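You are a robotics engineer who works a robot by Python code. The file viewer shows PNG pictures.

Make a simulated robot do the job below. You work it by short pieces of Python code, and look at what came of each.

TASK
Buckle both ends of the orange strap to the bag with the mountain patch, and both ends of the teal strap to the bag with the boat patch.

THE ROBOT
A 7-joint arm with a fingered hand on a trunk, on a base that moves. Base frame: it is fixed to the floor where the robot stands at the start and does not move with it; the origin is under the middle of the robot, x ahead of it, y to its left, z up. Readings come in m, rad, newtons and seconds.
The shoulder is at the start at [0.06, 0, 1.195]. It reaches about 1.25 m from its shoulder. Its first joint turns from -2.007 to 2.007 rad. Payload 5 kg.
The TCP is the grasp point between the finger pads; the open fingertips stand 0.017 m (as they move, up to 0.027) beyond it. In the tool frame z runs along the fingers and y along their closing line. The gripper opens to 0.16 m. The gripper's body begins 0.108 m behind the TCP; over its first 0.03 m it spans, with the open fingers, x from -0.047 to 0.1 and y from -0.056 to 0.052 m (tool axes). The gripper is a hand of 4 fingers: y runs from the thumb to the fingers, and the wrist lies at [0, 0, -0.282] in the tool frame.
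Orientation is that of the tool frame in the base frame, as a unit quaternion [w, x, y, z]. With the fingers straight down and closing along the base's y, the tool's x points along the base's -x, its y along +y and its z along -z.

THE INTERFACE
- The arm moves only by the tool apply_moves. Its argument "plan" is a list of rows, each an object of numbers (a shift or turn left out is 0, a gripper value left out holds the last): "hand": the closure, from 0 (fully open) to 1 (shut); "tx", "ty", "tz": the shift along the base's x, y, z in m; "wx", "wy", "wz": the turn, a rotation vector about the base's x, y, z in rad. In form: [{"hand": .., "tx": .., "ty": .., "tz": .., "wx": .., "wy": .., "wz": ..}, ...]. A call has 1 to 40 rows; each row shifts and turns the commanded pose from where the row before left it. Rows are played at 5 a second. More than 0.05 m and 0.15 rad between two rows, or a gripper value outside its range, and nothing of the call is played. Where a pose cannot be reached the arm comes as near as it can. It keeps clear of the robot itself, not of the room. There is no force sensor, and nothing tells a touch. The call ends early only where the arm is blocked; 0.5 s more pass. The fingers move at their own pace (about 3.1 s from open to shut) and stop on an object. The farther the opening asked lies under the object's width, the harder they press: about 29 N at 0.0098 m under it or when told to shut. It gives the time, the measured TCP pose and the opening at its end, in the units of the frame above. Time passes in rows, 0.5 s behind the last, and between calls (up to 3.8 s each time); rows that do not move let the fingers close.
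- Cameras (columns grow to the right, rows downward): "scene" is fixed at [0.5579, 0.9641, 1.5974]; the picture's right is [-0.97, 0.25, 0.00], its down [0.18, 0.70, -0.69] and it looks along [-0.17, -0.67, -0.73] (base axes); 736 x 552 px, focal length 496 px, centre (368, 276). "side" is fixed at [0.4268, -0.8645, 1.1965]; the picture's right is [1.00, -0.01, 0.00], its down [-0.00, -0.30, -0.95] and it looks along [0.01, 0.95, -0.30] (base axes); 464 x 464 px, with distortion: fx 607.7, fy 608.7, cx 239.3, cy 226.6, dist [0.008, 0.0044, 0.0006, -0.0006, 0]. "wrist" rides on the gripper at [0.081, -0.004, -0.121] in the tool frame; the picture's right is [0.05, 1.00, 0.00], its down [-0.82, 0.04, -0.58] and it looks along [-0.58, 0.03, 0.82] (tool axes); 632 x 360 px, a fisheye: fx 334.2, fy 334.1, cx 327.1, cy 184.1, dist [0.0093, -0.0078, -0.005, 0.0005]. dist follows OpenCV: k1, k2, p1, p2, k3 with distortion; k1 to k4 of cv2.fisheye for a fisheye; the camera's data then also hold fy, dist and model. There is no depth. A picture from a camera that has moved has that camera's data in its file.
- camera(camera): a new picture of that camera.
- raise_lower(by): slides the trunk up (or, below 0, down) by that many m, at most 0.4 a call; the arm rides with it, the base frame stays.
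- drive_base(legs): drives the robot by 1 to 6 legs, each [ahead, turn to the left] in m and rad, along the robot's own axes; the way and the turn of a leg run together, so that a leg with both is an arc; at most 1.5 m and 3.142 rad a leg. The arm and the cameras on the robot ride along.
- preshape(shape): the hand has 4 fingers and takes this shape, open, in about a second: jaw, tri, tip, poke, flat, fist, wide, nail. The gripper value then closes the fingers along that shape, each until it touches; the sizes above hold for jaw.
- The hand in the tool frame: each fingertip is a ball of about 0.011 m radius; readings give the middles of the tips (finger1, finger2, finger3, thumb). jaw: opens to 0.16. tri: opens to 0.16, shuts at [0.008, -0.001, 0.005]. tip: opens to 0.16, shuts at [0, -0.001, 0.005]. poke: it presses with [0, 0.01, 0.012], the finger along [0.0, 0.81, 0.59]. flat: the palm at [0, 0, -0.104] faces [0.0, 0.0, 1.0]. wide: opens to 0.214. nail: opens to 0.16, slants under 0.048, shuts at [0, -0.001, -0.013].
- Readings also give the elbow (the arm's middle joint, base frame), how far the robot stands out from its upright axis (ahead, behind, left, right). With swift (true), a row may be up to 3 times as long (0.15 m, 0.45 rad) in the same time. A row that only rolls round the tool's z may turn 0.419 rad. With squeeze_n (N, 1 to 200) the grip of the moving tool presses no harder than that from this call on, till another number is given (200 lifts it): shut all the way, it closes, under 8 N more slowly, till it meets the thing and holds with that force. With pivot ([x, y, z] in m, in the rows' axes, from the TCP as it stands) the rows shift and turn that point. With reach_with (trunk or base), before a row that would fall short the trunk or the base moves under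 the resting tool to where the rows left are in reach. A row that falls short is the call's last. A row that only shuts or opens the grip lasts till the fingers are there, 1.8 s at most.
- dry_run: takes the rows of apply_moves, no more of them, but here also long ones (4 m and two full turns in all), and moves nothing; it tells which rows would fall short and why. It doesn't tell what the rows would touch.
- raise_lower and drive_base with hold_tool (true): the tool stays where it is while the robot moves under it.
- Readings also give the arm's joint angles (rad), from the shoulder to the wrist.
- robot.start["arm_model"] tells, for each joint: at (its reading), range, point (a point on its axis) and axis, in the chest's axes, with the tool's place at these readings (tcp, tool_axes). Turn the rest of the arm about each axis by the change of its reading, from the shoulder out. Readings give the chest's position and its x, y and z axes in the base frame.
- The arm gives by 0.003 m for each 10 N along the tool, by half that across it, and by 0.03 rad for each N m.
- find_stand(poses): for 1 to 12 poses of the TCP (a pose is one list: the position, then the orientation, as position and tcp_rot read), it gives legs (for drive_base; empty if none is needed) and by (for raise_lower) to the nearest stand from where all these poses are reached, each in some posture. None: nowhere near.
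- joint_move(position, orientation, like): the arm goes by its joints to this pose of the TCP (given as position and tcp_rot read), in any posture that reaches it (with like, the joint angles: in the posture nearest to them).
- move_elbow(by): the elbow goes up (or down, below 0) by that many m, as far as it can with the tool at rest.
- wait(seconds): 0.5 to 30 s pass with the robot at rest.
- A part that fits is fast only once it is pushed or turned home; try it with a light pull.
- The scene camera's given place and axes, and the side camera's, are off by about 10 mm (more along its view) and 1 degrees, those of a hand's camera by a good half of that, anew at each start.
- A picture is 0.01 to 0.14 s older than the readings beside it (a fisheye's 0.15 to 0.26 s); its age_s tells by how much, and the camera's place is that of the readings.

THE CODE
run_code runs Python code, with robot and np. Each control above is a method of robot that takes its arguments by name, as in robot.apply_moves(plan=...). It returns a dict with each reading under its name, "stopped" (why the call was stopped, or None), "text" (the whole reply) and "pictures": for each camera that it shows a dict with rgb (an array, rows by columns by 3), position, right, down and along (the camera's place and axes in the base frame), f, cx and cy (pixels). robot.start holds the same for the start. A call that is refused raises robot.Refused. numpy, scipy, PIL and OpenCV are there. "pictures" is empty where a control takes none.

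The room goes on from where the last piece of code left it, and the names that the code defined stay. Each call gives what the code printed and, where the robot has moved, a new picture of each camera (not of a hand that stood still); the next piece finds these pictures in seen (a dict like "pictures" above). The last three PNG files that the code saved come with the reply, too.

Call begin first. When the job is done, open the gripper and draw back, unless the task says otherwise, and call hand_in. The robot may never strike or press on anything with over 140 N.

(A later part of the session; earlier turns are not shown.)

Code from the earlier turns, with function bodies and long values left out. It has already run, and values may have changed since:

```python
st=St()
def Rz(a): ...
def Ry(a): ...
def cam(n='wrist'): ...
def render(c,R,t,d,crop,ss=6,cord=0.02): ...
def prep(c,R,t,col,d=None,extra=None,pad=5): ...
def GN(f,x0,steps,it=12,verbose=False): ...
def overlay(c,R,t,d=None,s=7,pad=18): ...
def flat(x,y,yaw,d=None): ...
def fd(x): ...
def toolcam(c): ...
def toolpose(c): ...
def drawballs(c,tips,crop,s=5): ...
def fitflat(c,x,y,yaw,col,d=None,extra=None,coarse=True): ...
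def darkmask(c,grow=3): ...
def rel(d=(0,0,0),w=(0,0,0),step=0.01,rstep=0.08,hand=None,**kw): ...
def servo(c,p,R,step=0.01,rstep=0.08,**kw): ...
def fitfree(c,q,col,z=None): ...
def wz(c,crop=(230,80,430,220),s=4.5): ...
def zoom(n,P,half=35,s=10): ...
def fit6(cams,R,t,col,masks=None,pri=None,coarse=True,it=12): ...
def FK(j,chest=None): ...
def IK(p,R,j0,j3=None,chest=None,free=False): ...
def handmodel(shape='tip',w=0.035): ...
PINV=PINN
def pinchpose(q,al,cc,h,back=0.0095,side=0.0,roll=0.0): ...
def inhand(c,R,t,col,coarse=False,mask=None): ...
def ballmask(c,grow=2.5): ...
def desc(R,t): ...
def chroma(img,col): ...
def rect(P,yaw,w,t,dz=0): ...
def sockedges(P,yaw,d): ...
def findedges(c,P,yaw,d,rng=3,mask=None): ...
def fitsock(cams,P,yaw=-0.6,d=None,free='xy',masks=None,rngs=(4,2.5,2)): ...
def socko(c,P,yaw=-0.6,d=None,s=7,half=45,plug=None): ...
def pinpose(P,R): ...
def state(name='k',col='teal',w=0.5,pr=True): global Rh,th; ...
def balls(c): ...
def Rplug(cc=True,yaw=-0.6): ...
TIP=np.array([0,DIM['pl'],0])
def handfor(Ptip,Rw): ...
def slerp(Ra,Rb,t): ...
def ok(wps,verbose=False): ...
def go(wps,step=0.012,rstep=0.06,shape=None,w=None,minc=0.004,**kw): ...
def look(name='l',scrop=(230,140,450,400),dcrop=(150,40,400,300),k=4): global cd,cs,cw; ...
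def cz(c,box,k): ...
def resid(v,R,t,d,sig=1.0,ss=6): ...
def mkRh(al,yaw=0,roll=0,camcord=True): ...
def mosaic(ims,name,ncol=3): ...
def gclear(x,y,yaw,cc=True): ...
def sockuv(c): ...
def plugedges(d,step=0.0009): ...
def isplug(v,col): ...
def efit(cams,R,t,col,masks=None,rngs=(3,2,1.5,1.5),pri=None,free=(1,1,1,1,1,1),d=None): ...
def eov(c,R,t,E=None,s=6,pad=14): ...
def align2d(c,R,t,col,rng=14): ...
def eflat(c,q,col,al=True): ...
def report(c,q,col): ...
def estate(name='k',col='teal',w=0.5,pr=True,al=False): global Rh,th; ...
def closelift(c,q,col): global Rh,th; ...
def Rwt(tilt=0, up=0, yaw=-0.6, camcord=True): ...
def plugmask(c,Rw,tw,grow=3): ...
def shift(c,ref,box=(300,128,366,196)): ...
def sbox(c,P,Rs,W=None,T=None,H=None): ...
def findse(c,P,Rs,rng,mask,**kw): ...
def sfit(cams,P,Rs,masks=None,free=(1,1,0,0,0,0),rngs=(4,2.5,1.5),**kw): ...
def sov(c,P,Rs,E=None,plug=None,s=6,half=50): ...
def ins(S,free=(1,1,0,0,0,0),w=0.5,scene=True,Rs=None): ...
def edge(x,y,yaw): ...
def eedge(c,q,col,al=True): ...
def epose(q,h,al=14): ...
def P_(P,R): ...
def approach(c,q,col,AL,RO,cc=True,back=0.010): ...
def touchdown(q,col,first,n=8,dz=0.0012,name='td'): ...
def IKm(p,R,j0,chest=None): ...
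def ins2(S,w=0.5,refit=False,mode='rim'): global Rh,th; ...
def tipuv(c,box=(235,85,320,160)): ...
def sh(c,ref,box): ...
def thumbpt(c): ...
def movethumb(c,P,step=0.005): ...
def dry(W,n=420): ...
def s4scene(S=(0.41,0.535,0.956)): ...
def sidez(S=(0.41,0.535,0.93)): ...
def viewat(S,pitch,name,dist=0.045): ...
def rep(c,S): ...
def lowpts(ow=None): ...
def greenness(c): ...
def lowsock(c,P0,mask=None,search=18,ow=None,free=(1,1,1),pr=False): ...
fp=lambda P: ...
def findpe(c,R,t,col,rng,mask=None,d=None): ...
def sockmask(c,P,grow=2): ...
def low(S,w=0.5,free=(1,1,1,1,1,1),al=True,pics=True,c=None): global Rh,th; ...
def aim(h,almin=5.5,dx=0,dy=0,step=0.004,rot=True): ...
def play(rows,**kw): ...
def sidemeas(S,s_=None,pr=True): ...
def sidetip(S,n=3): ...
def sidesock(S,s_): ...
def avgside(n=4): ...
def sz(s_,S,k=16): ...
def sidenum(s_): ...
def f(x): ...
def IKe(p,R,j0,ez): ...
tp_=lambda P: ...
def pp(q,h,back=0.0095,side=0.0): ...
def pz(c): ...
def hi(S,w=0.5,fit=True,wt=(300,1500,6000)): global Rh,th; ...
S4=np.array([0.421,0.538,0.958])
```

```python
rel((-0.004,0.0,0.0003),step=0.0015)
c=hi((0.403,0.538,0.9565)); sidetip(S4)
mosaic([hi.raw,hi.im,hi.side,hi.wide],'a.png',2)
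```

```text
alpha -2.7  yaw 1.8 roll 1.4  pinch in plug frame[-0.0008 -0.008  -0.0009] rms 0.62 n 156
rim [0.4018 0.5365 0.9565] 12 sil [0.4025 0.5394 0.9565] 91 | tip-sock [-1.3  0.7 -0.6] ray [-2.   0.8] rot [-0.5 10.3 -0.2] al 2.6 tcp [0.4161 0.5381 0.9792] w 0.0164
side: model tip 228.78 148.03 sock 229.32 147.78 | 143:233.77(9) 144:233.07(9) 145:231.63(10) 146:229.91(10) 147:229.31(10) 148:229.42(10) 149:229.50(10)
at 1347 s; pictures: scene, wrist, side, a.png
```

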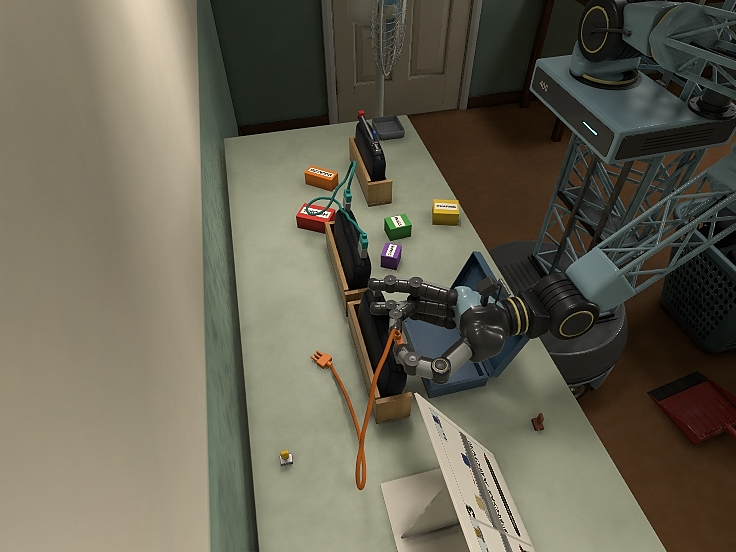

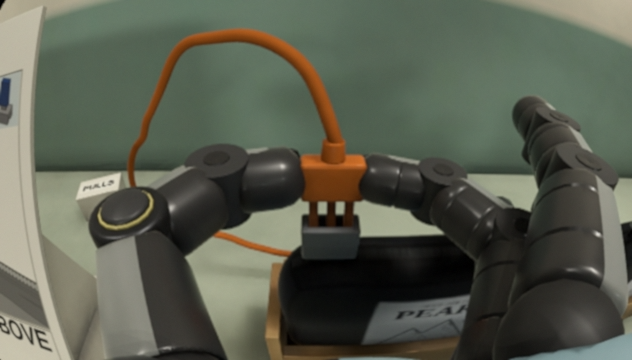

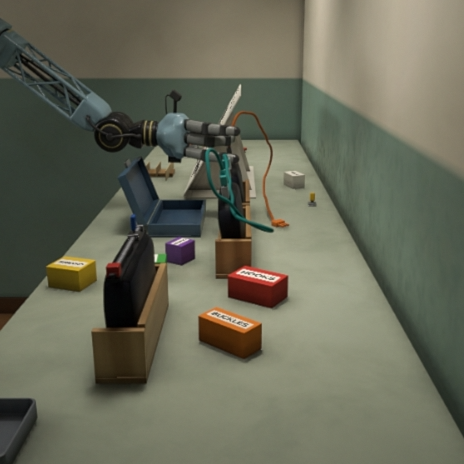

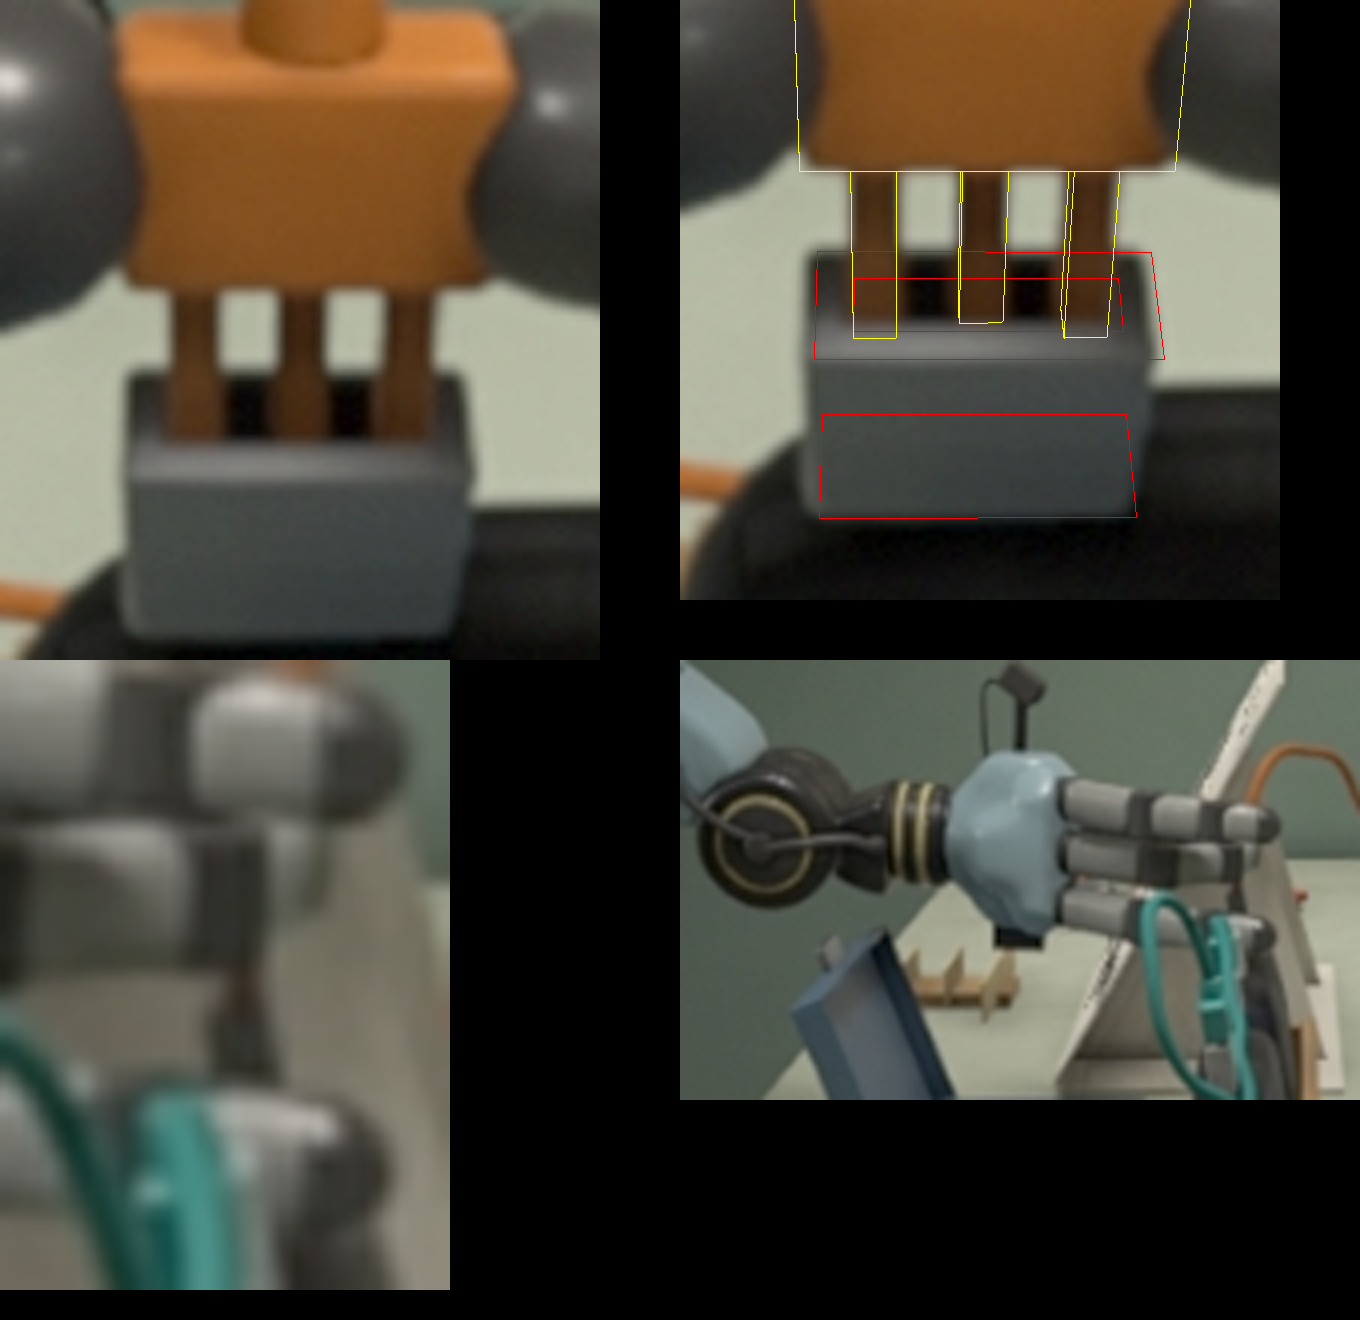

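```python
rel((-0.0003,0.0,-0.0025),step=0.0015)
c=hi((0.403,0.538,0.9565),wt=(300,300,3000)); sidetip(S4)
mosaic([hi.raw,hi.im,hi.side,hi.wide],'a.png',2)
```

```text
alpha -0.6  yaw 1.6 roll 1.4  pinch in plug frame[-0.001  -0.0077 -0.0008] rms 0.59 n 145
rim [0.4024 0.537  0.9565] 12 sil [0.4034 0.5381 0.9565] 94 | tip-sock [-1.8  0.1 -0. ] ray [-2.   0.1] rot [-0.4  8.3 -0.2] al 2.7 tcp [0.4154 0.5364 0.9795] w 0.0164
side: model tip 228.59 148.33 sock 229.35 148.26 | 143:233.86(9) 144:233.22(9) 145:232.24(9) 146:230.54(10) 147:229.48(11) 148:229.21(10) 149:229.33(10)
at 1349 s; pictures: scene, wrist, side, a.png
```

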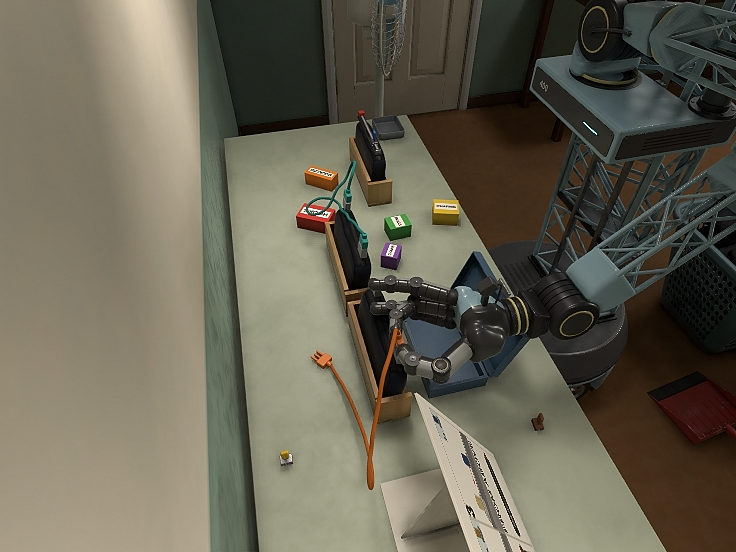

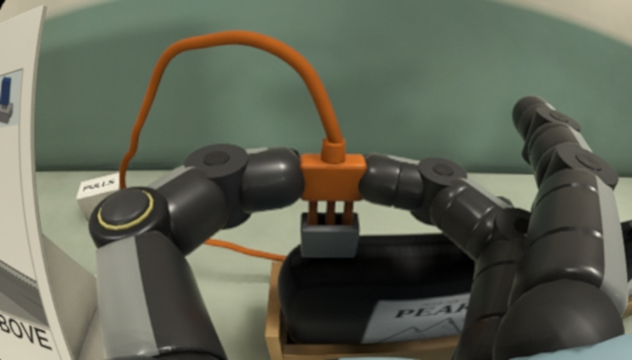

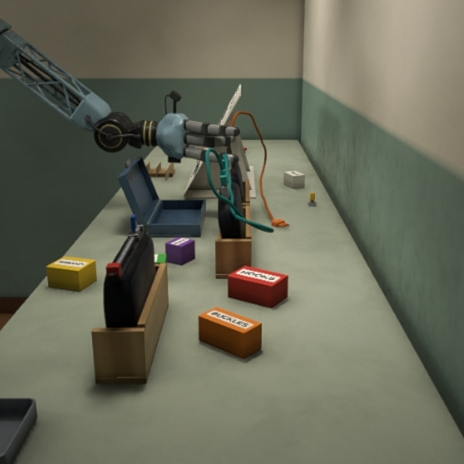

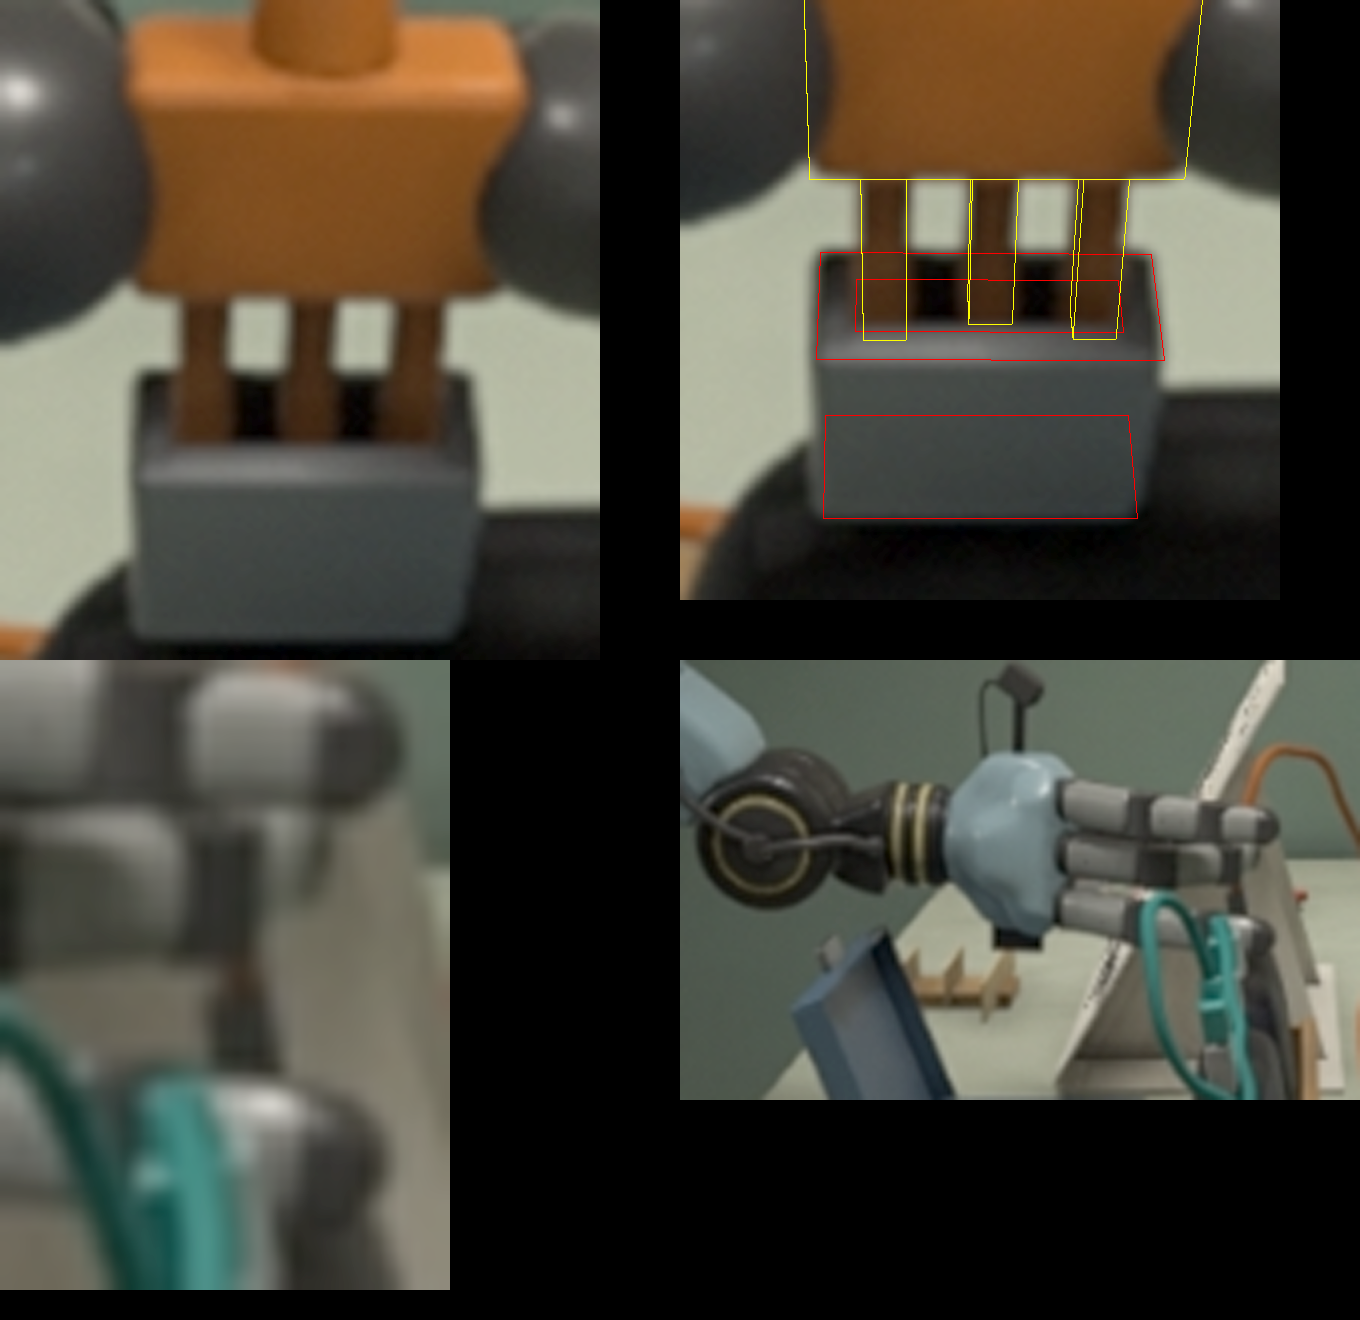

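```python
rel((0.0,0.0,0.0015),step=0.0015)
rel((0.010,0.0003,0.001),step=0.002)
RS=Rz(-0.6)@Ry(-1.5)
c=hi((0.411,0.538,0.9575),wt=(300,300,3000)); sidetip(S4)
mosaic([hi.raw,hi.im,hi.side,hi.wide],'a.png',2)
```

```text
alpha -5.7  yaw 2.1 roll 1.3  pinch in plug frame[-0.0008 -0.0083 -0.0009] rms 0.57 n 186
rim [0.4103 0.538  0.9575] 3 sil [0.4071 0.539  0.9575] 80 | tip-sock [-0.3  0.4 -0.8] ray [-1.1  0.5] rot [-0.7  9.9 -0.2] al 2.7 tcp [0.4234 0.538  0.9801] w 0.0167
side: model tip 231.42 147.85 sock 231.55 147.53 | 142:236.52(6) 143:236.40(8) 144:235.93(9) 145:234.12(9) 146:231.92(9) 147:231.53(9) 148:231.59(10)
at 1352 s; pictures: scene, wrist, side, a.png
```

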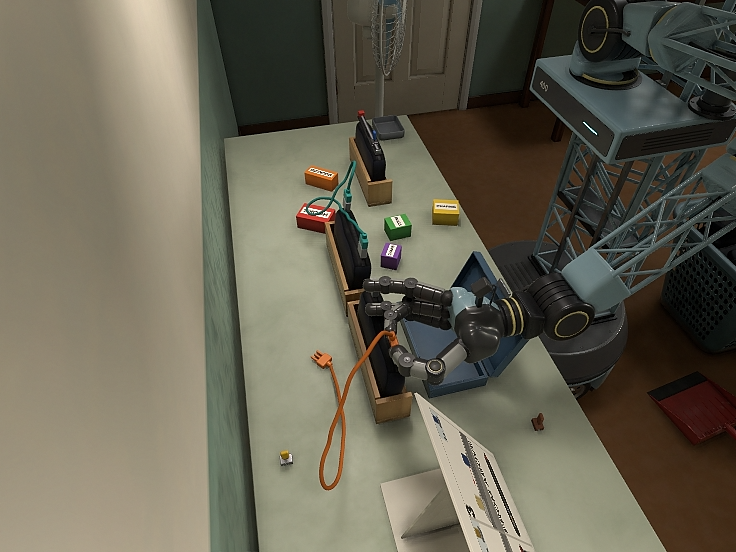

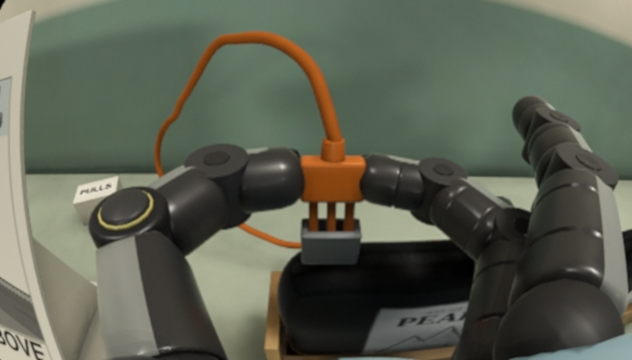

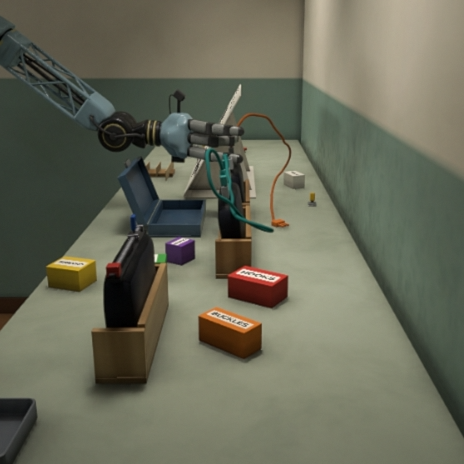

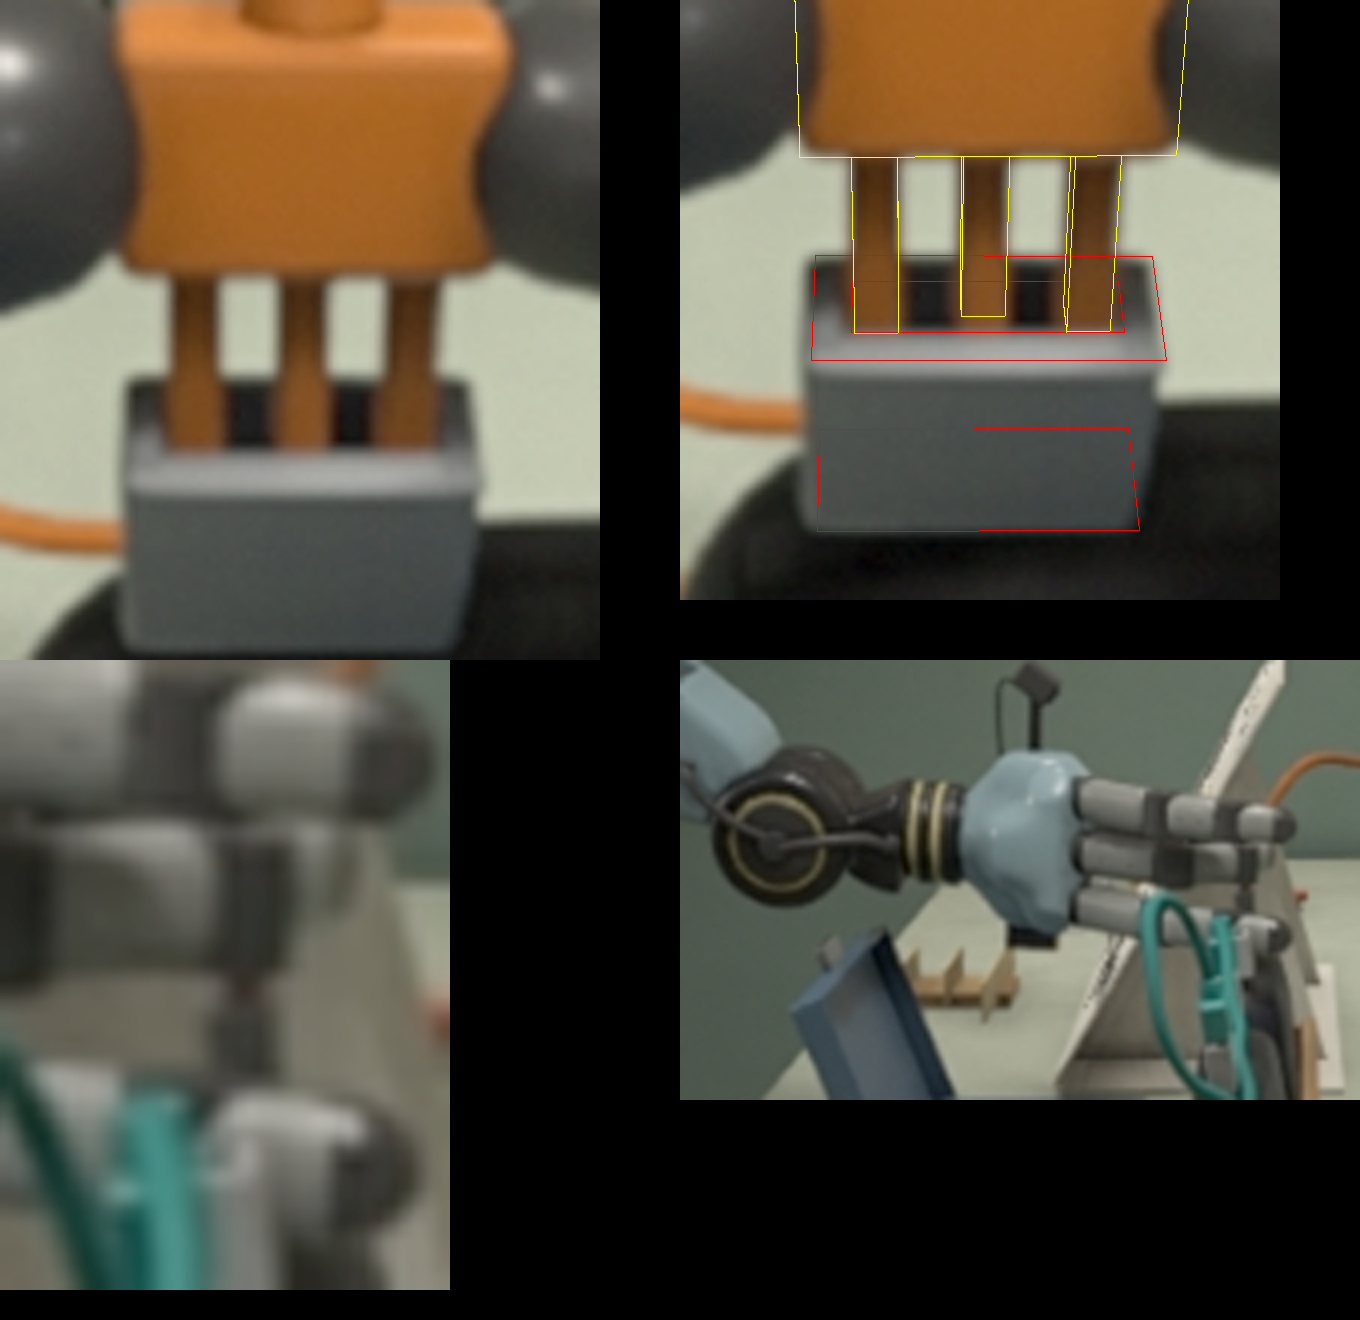

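```python
rel((-0.013,0.0,0.0),step=0.002)
RS=Rz(-0.6)@Ry(-5)
c=hi((0.403,0.538,0.9565),wt=(300,300,3000)); sidetip(S4)
mosaic([hi.raw,hi.im,hi.side,hi.wide],'a.png',2)
```

```text
alpha 8.4  yaw 2.0 roll 1.7  pinch in plug frame[-0.001  -0.0073 -0.0009] rms 0.54 n 145
rim [0.4035 0.5369 0.9565] 6 sil [0.403  0.537  0.9565] 42 | tip-sock [-1.   3.3  0.5] ray [-0.6  3.3] rot [-1.3 -0.7 -0. ] al 2.7 tcp [0.4122 0.5391 0.9798] w 0.0162
side: model tip 228.86 147.70 sock 229.28 148.10 | 142:234.12(26) 143:234.03(26) 144:234.04(26) 145:234.14(26) 146:234.24(27) 147:234.28(28) 148:234.33(29)
at 1355 s; pictures: scene, wrist, side, a.png
```

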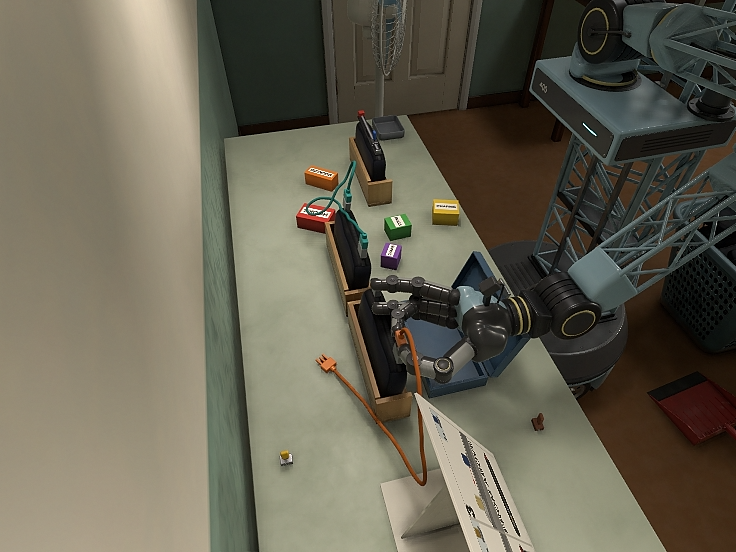

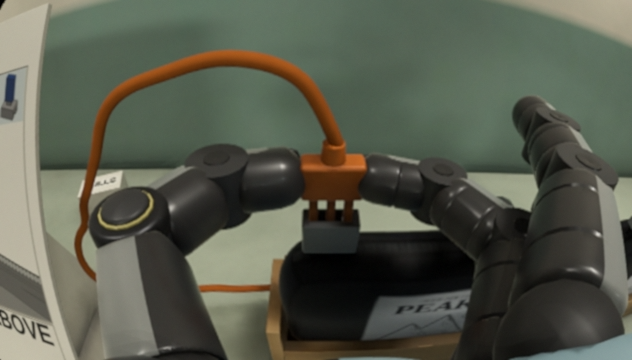

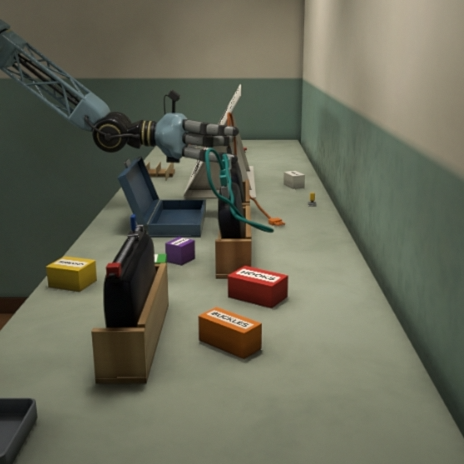

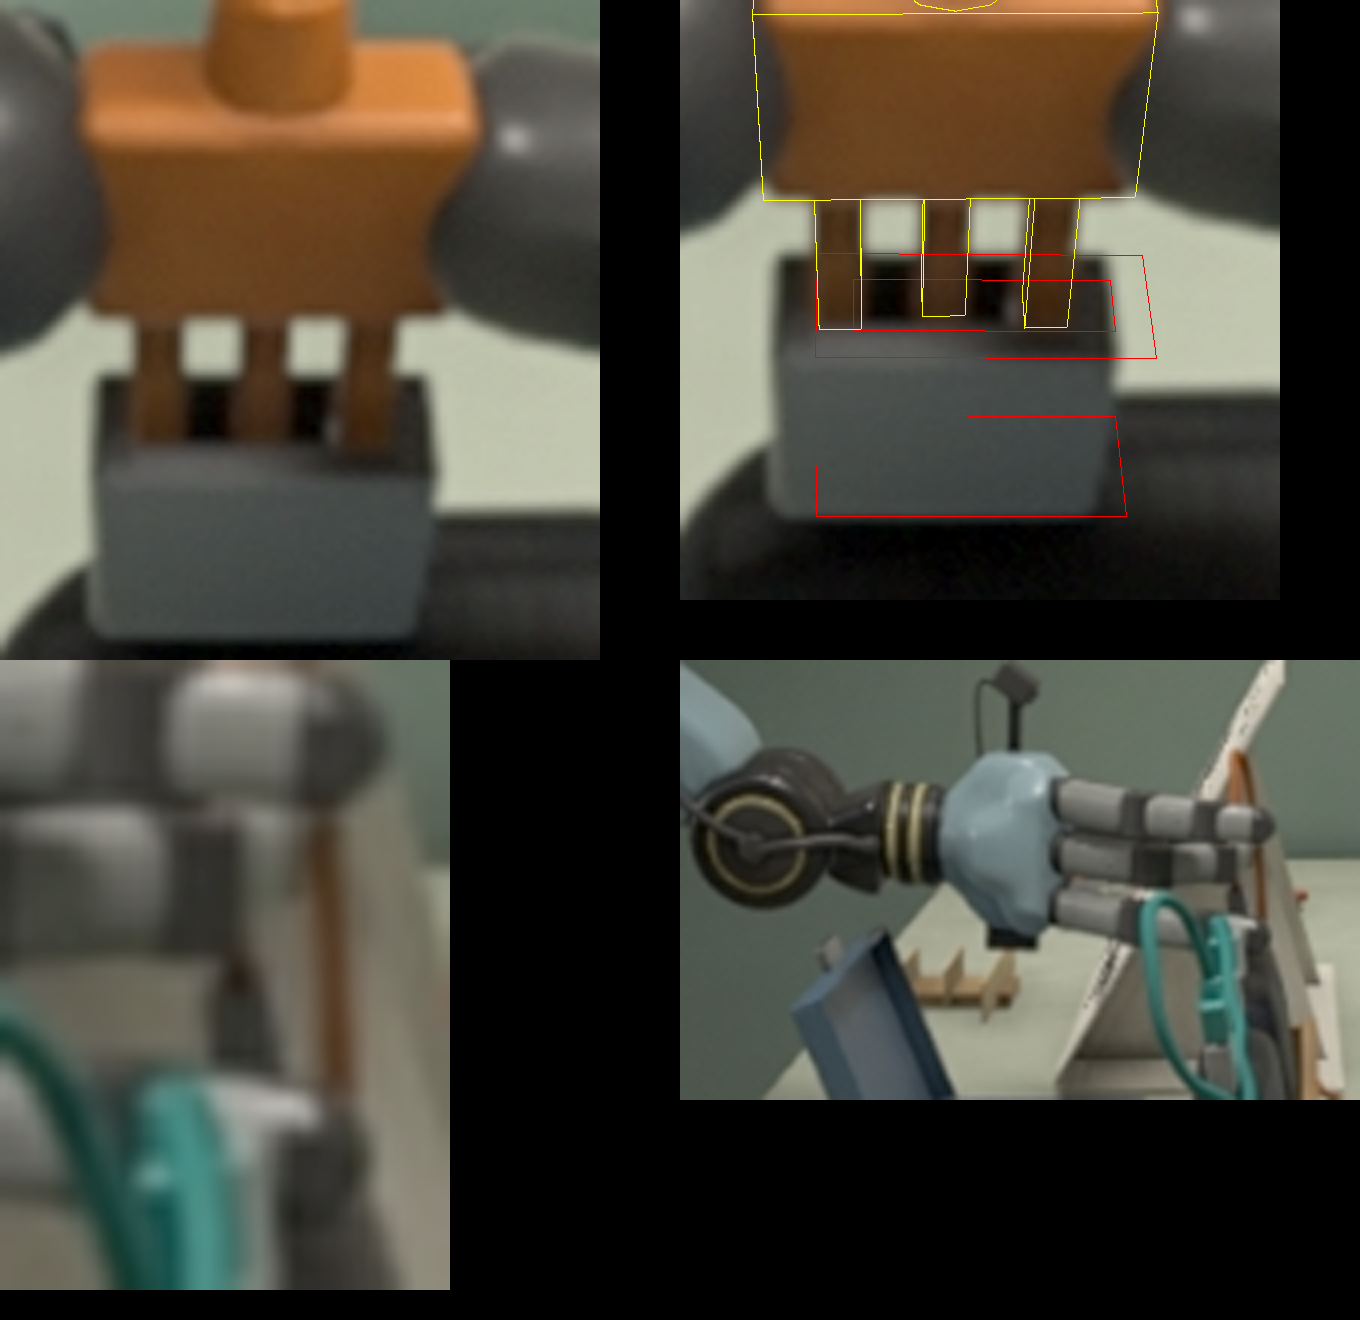

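```python
rel((0.0003,0.0,-0.002),step=0.002)
c=hi((0.403,0.540,0.9565),wt=(300,300,3000)); sidetip(S4)
mosaic([hi.raw,hi.im,hi.side,hi.wide],'a.png',2)
```

```text
alpha 9.9  yaw 1.7 roll 1.8  pinch in plug frame[-0.001  -0.0073 -0.0009] rms 0.58 n 148
rim [0.4034 0.5398 0.9565] 7 sil [0.4031 0.5401 0.9565] 96 | tip-sock [-0.5  0.2  0.3] ray [-0.3  0.2] rot [-1.  -2.2  0. ] al 2.7 tcp [0.4121 0.5389 0.9795] w 0.0162
side: model tip 229.08 147.78 sock 229.30 147.88 | 142:233.83(27) 143:233.83(28) 144:233.85(28) 145:233.89(29) 146:233.95(29) 147:233.99(29) 148:234.08(28)
at 1356 s; pictures: scene, wrist, side, a.png
```

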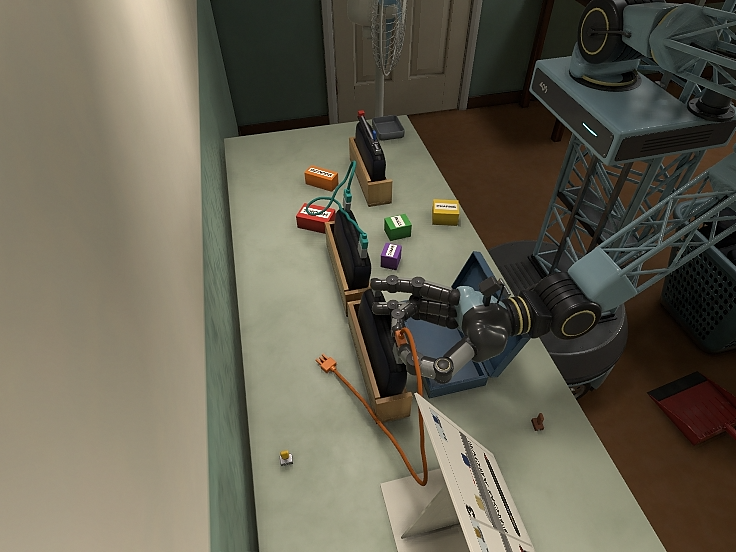

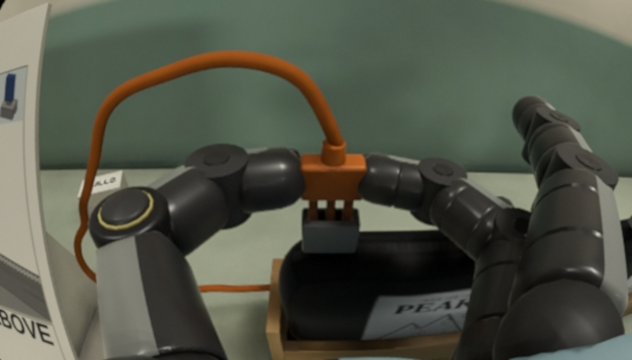

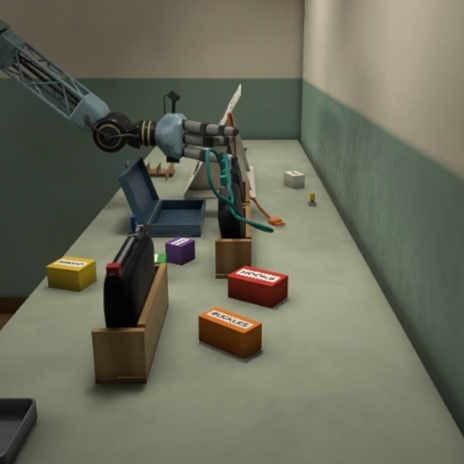

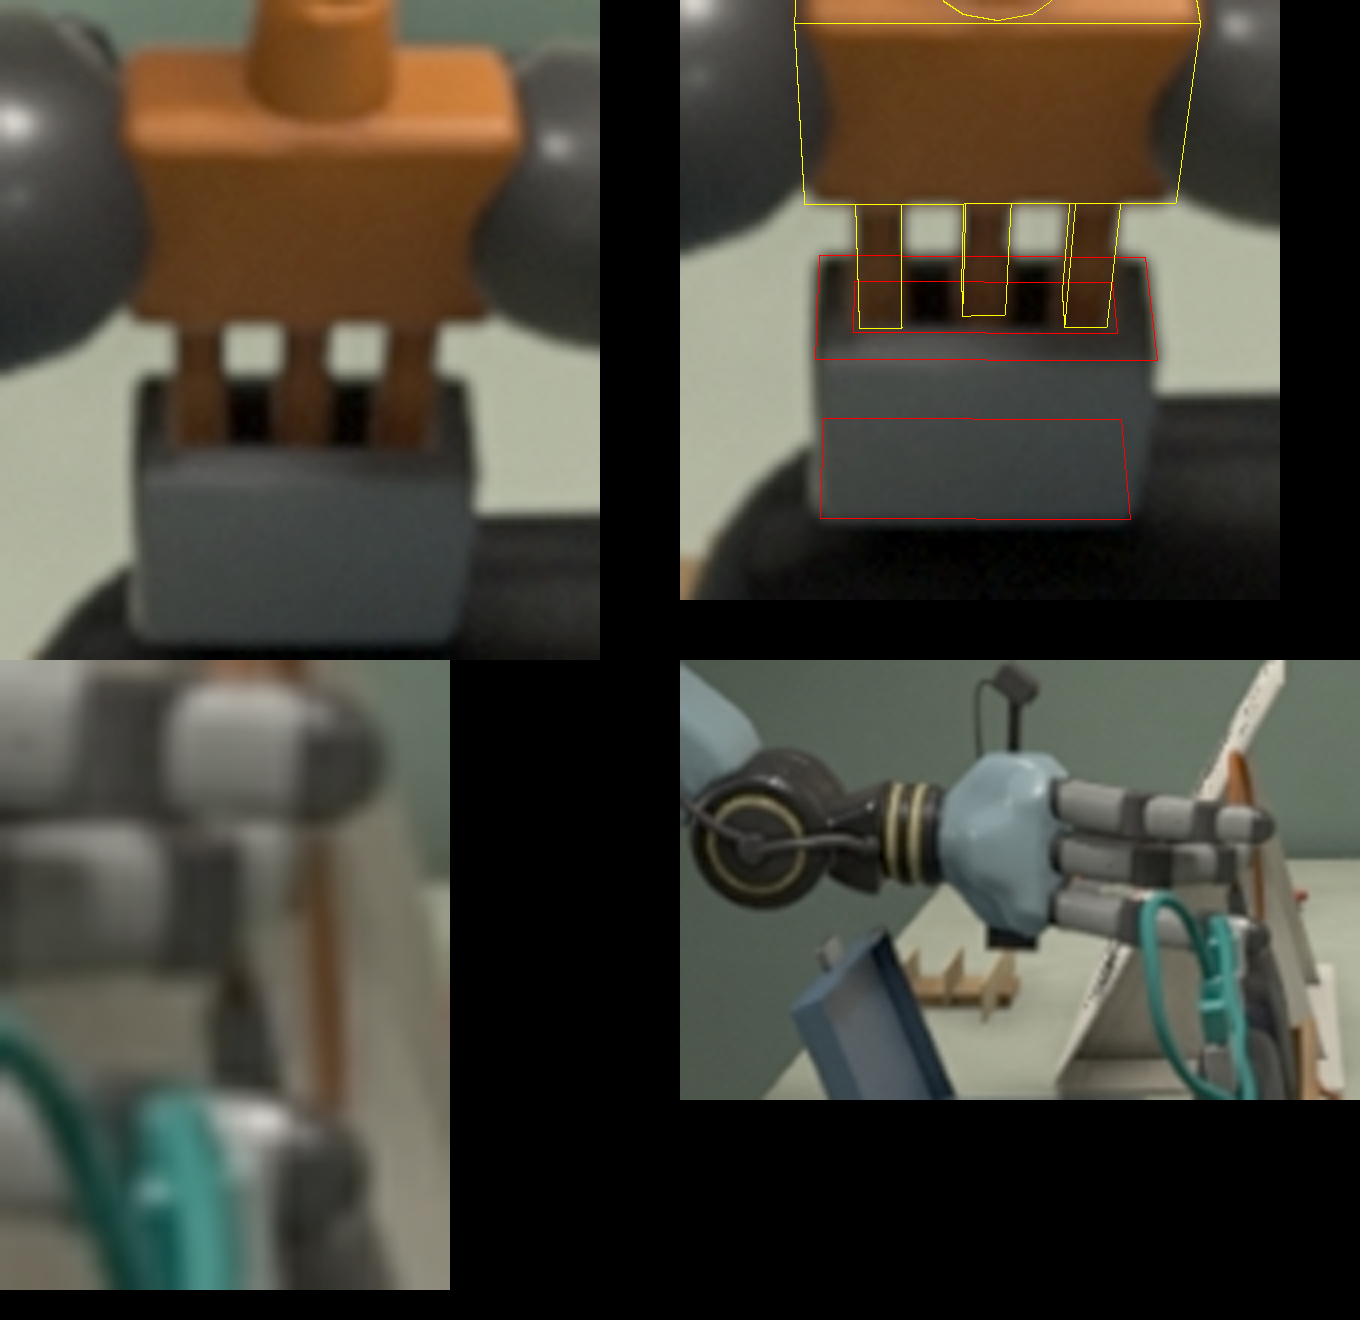

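```python
print({k:v for k,v in st.r.items() if k not in('pictures','text')})
print(TIP,PINV)
sc=cam('scene'); sd=avgside(4)
mosaic([wz(sc,(340,260,470,400),7),wz(sd,(190,110,260,190),12)],'a.png',2)
```

```text
{'stopped': None, 'time': 1355.6, 'position': [0.4121, 0.5389, 0.9795], 'tcp_rot': [0.007, 0.722, -0.019, 0.691], 'gripper_width': 0.0162, 'shape': 'nail', 'fingertips': [[0.0303, 0.0953, 0.0043], [0.0003, 0.0194, -0.0111], [-0.0293, 0.0955, 0.0042], [0.0007, -0.0241, -0.0139]], 'joint angles': [-1.581, 1.326, -0.895, 1.703, 1.494, -0.644, 1.487], 'elbow': [-0.2275, 0.4914, 1.2794], 'trunk travel left (down, up)': [-0.539, 0.451], 'robot x, y, heading': [-0.3182, 0.0011, 0.002], 'stands out': [0.745, 0.31, 0.628, 0.35], 'chest position': [-0.3159, -0.0002, 1.1827], 'chest axes': [[1.0, 0.0039, -0.0001], [-0.0039, 1.0, -0.0002], [0.0001, 0.0002, 1.0]]}
[0.     0.0177 0.    ] [ 0.0015 -0.0004 -0.0118]
at 1356 s; pictures: a.png
```

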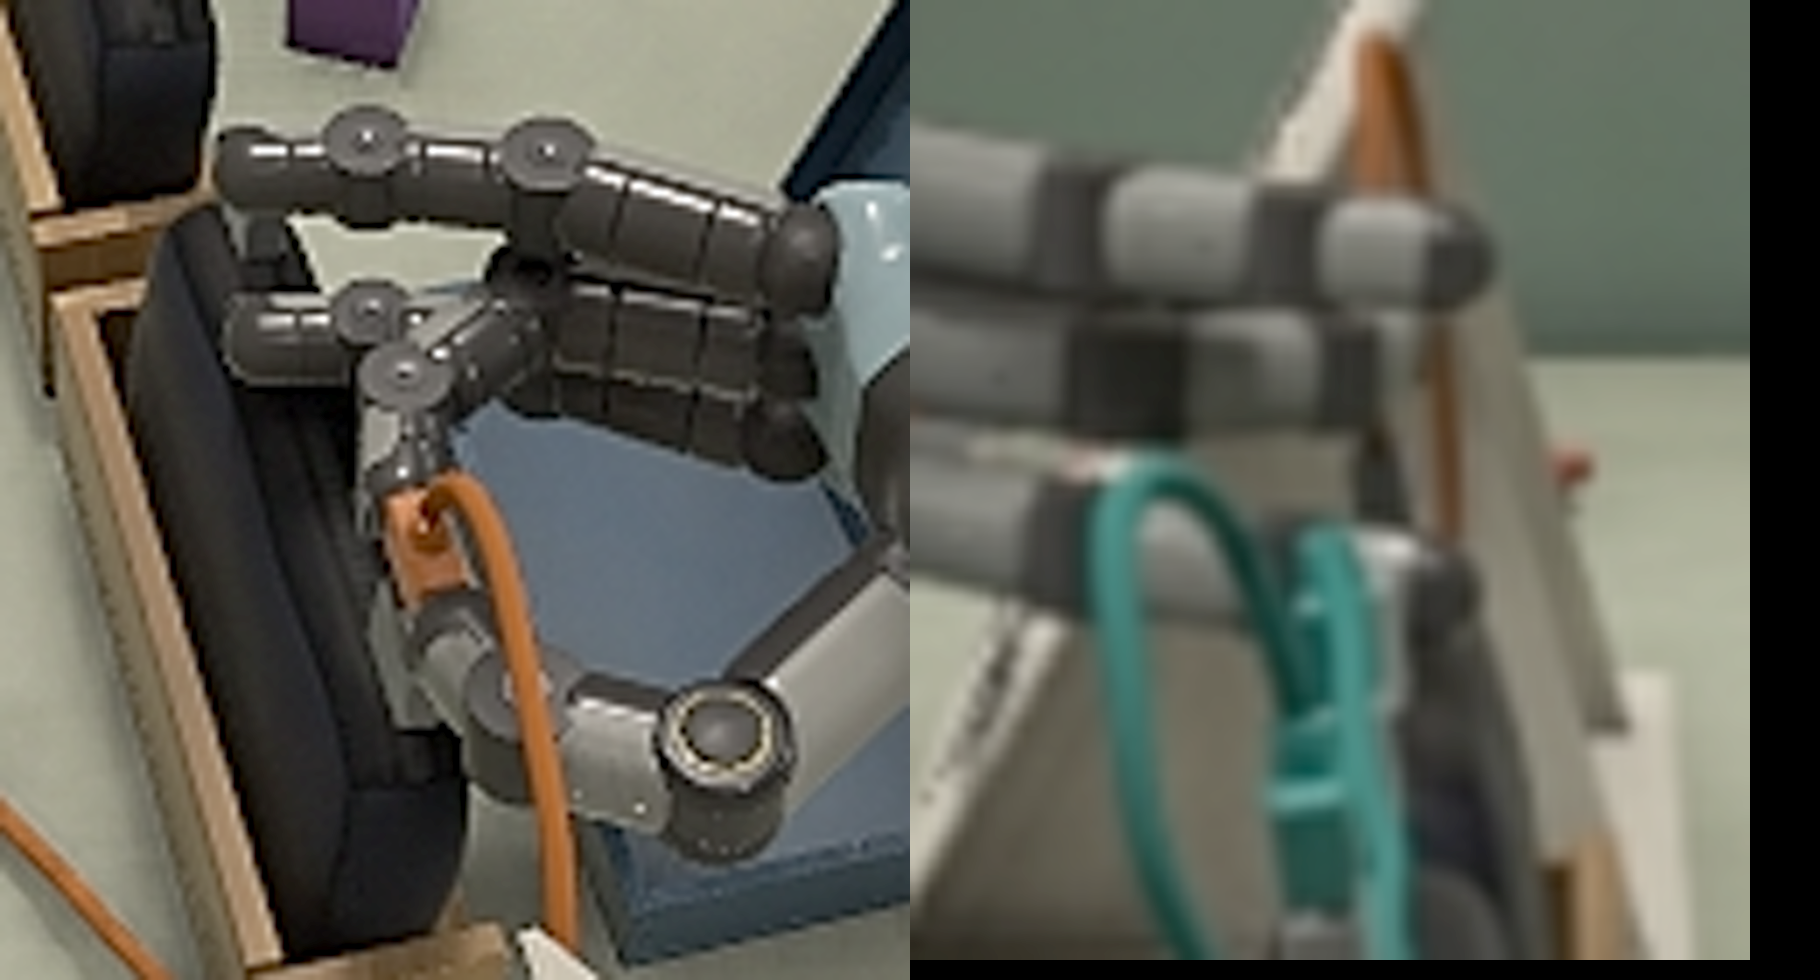

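```python
ims=[]
for k in range(4):
    rel((0.0008,(0.0004,-0.0008,0.0008,-0.0004)[k],0.0),step=0.002)
    c=hi((0.403,0.540,0.9565),wt=(300,300,3000)); ims.append(hi.raw)
    if low.d[2]<-0.0018 or st.r['gripper_width']<0.0157: break
mosaic(ims,'a.png',2)
```

```text
alpha 11.3  yaw 2.0 roll 1.8  pinch in plug frame[-0.001  -0.0071 -0.0009] rms 0.49 n 146
rim [0.4049 0.5416 0.9565] 10 sil [0.4045 0.5386 0.9565] 69 | tip-sock [-0.1 -0.7  0.1] ray [-0.  -0.7] rot [-1.3 -3.7  0.1] al 2.5 tcp [0.4133 0.5374 0.9792] w 0.0162
   alpha 10.2  yaw 1.6 roll 1.8  pinch in plug frame[-0.001  -0.0073 -0.0009] rms 0.58 n 139
rim [0.4046 0.5417 0.9565] 13 sil [0.4045 0.5386 0.9565] 72 | tip-sock [-0.1 -0.8 -0.1] ray [-0.2 -0.8] rot [-0.8 -2.6  0.1] al 2.6 tcp [0.4137 0.5372 0.9792] w 0.0162
   alpha 8.8  yaw 2.1 roll 1.7  pinch in plug frame[-0.001  -0.0074 -0.0009] rms 0.59 n 154
rim [0.4039 0.541  0.9565] 7 sil [0.4032 0.5405 0.9565] 42 | tip-sock [ 0.6 -2.4 -1. ] ray [-0.4 -2.4] rot [-1.5 -1.   0. ] al 2.7 tcp [0.414  0.537  0.9785] w 0.0165
   alpha 7.0  yaw 2.2 roll 1.7  pinch in plug frame[-0.001  -0.0075 -0.001 ] rms 0.57 n 150
rim [0.403  0.5394 0.9565] 9 sil [0.404  0.5393 0.9565] 86 | tip-sock [-0.6  0.3 -0. ] ray [-0.7  0.3] rot [-1.5  0.7 -0.1] al 2.7 tcp [0.414  0.5385 0.9795] w 0.0166
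at 1361 s; pictures: scene, wrist, side, a.png
```

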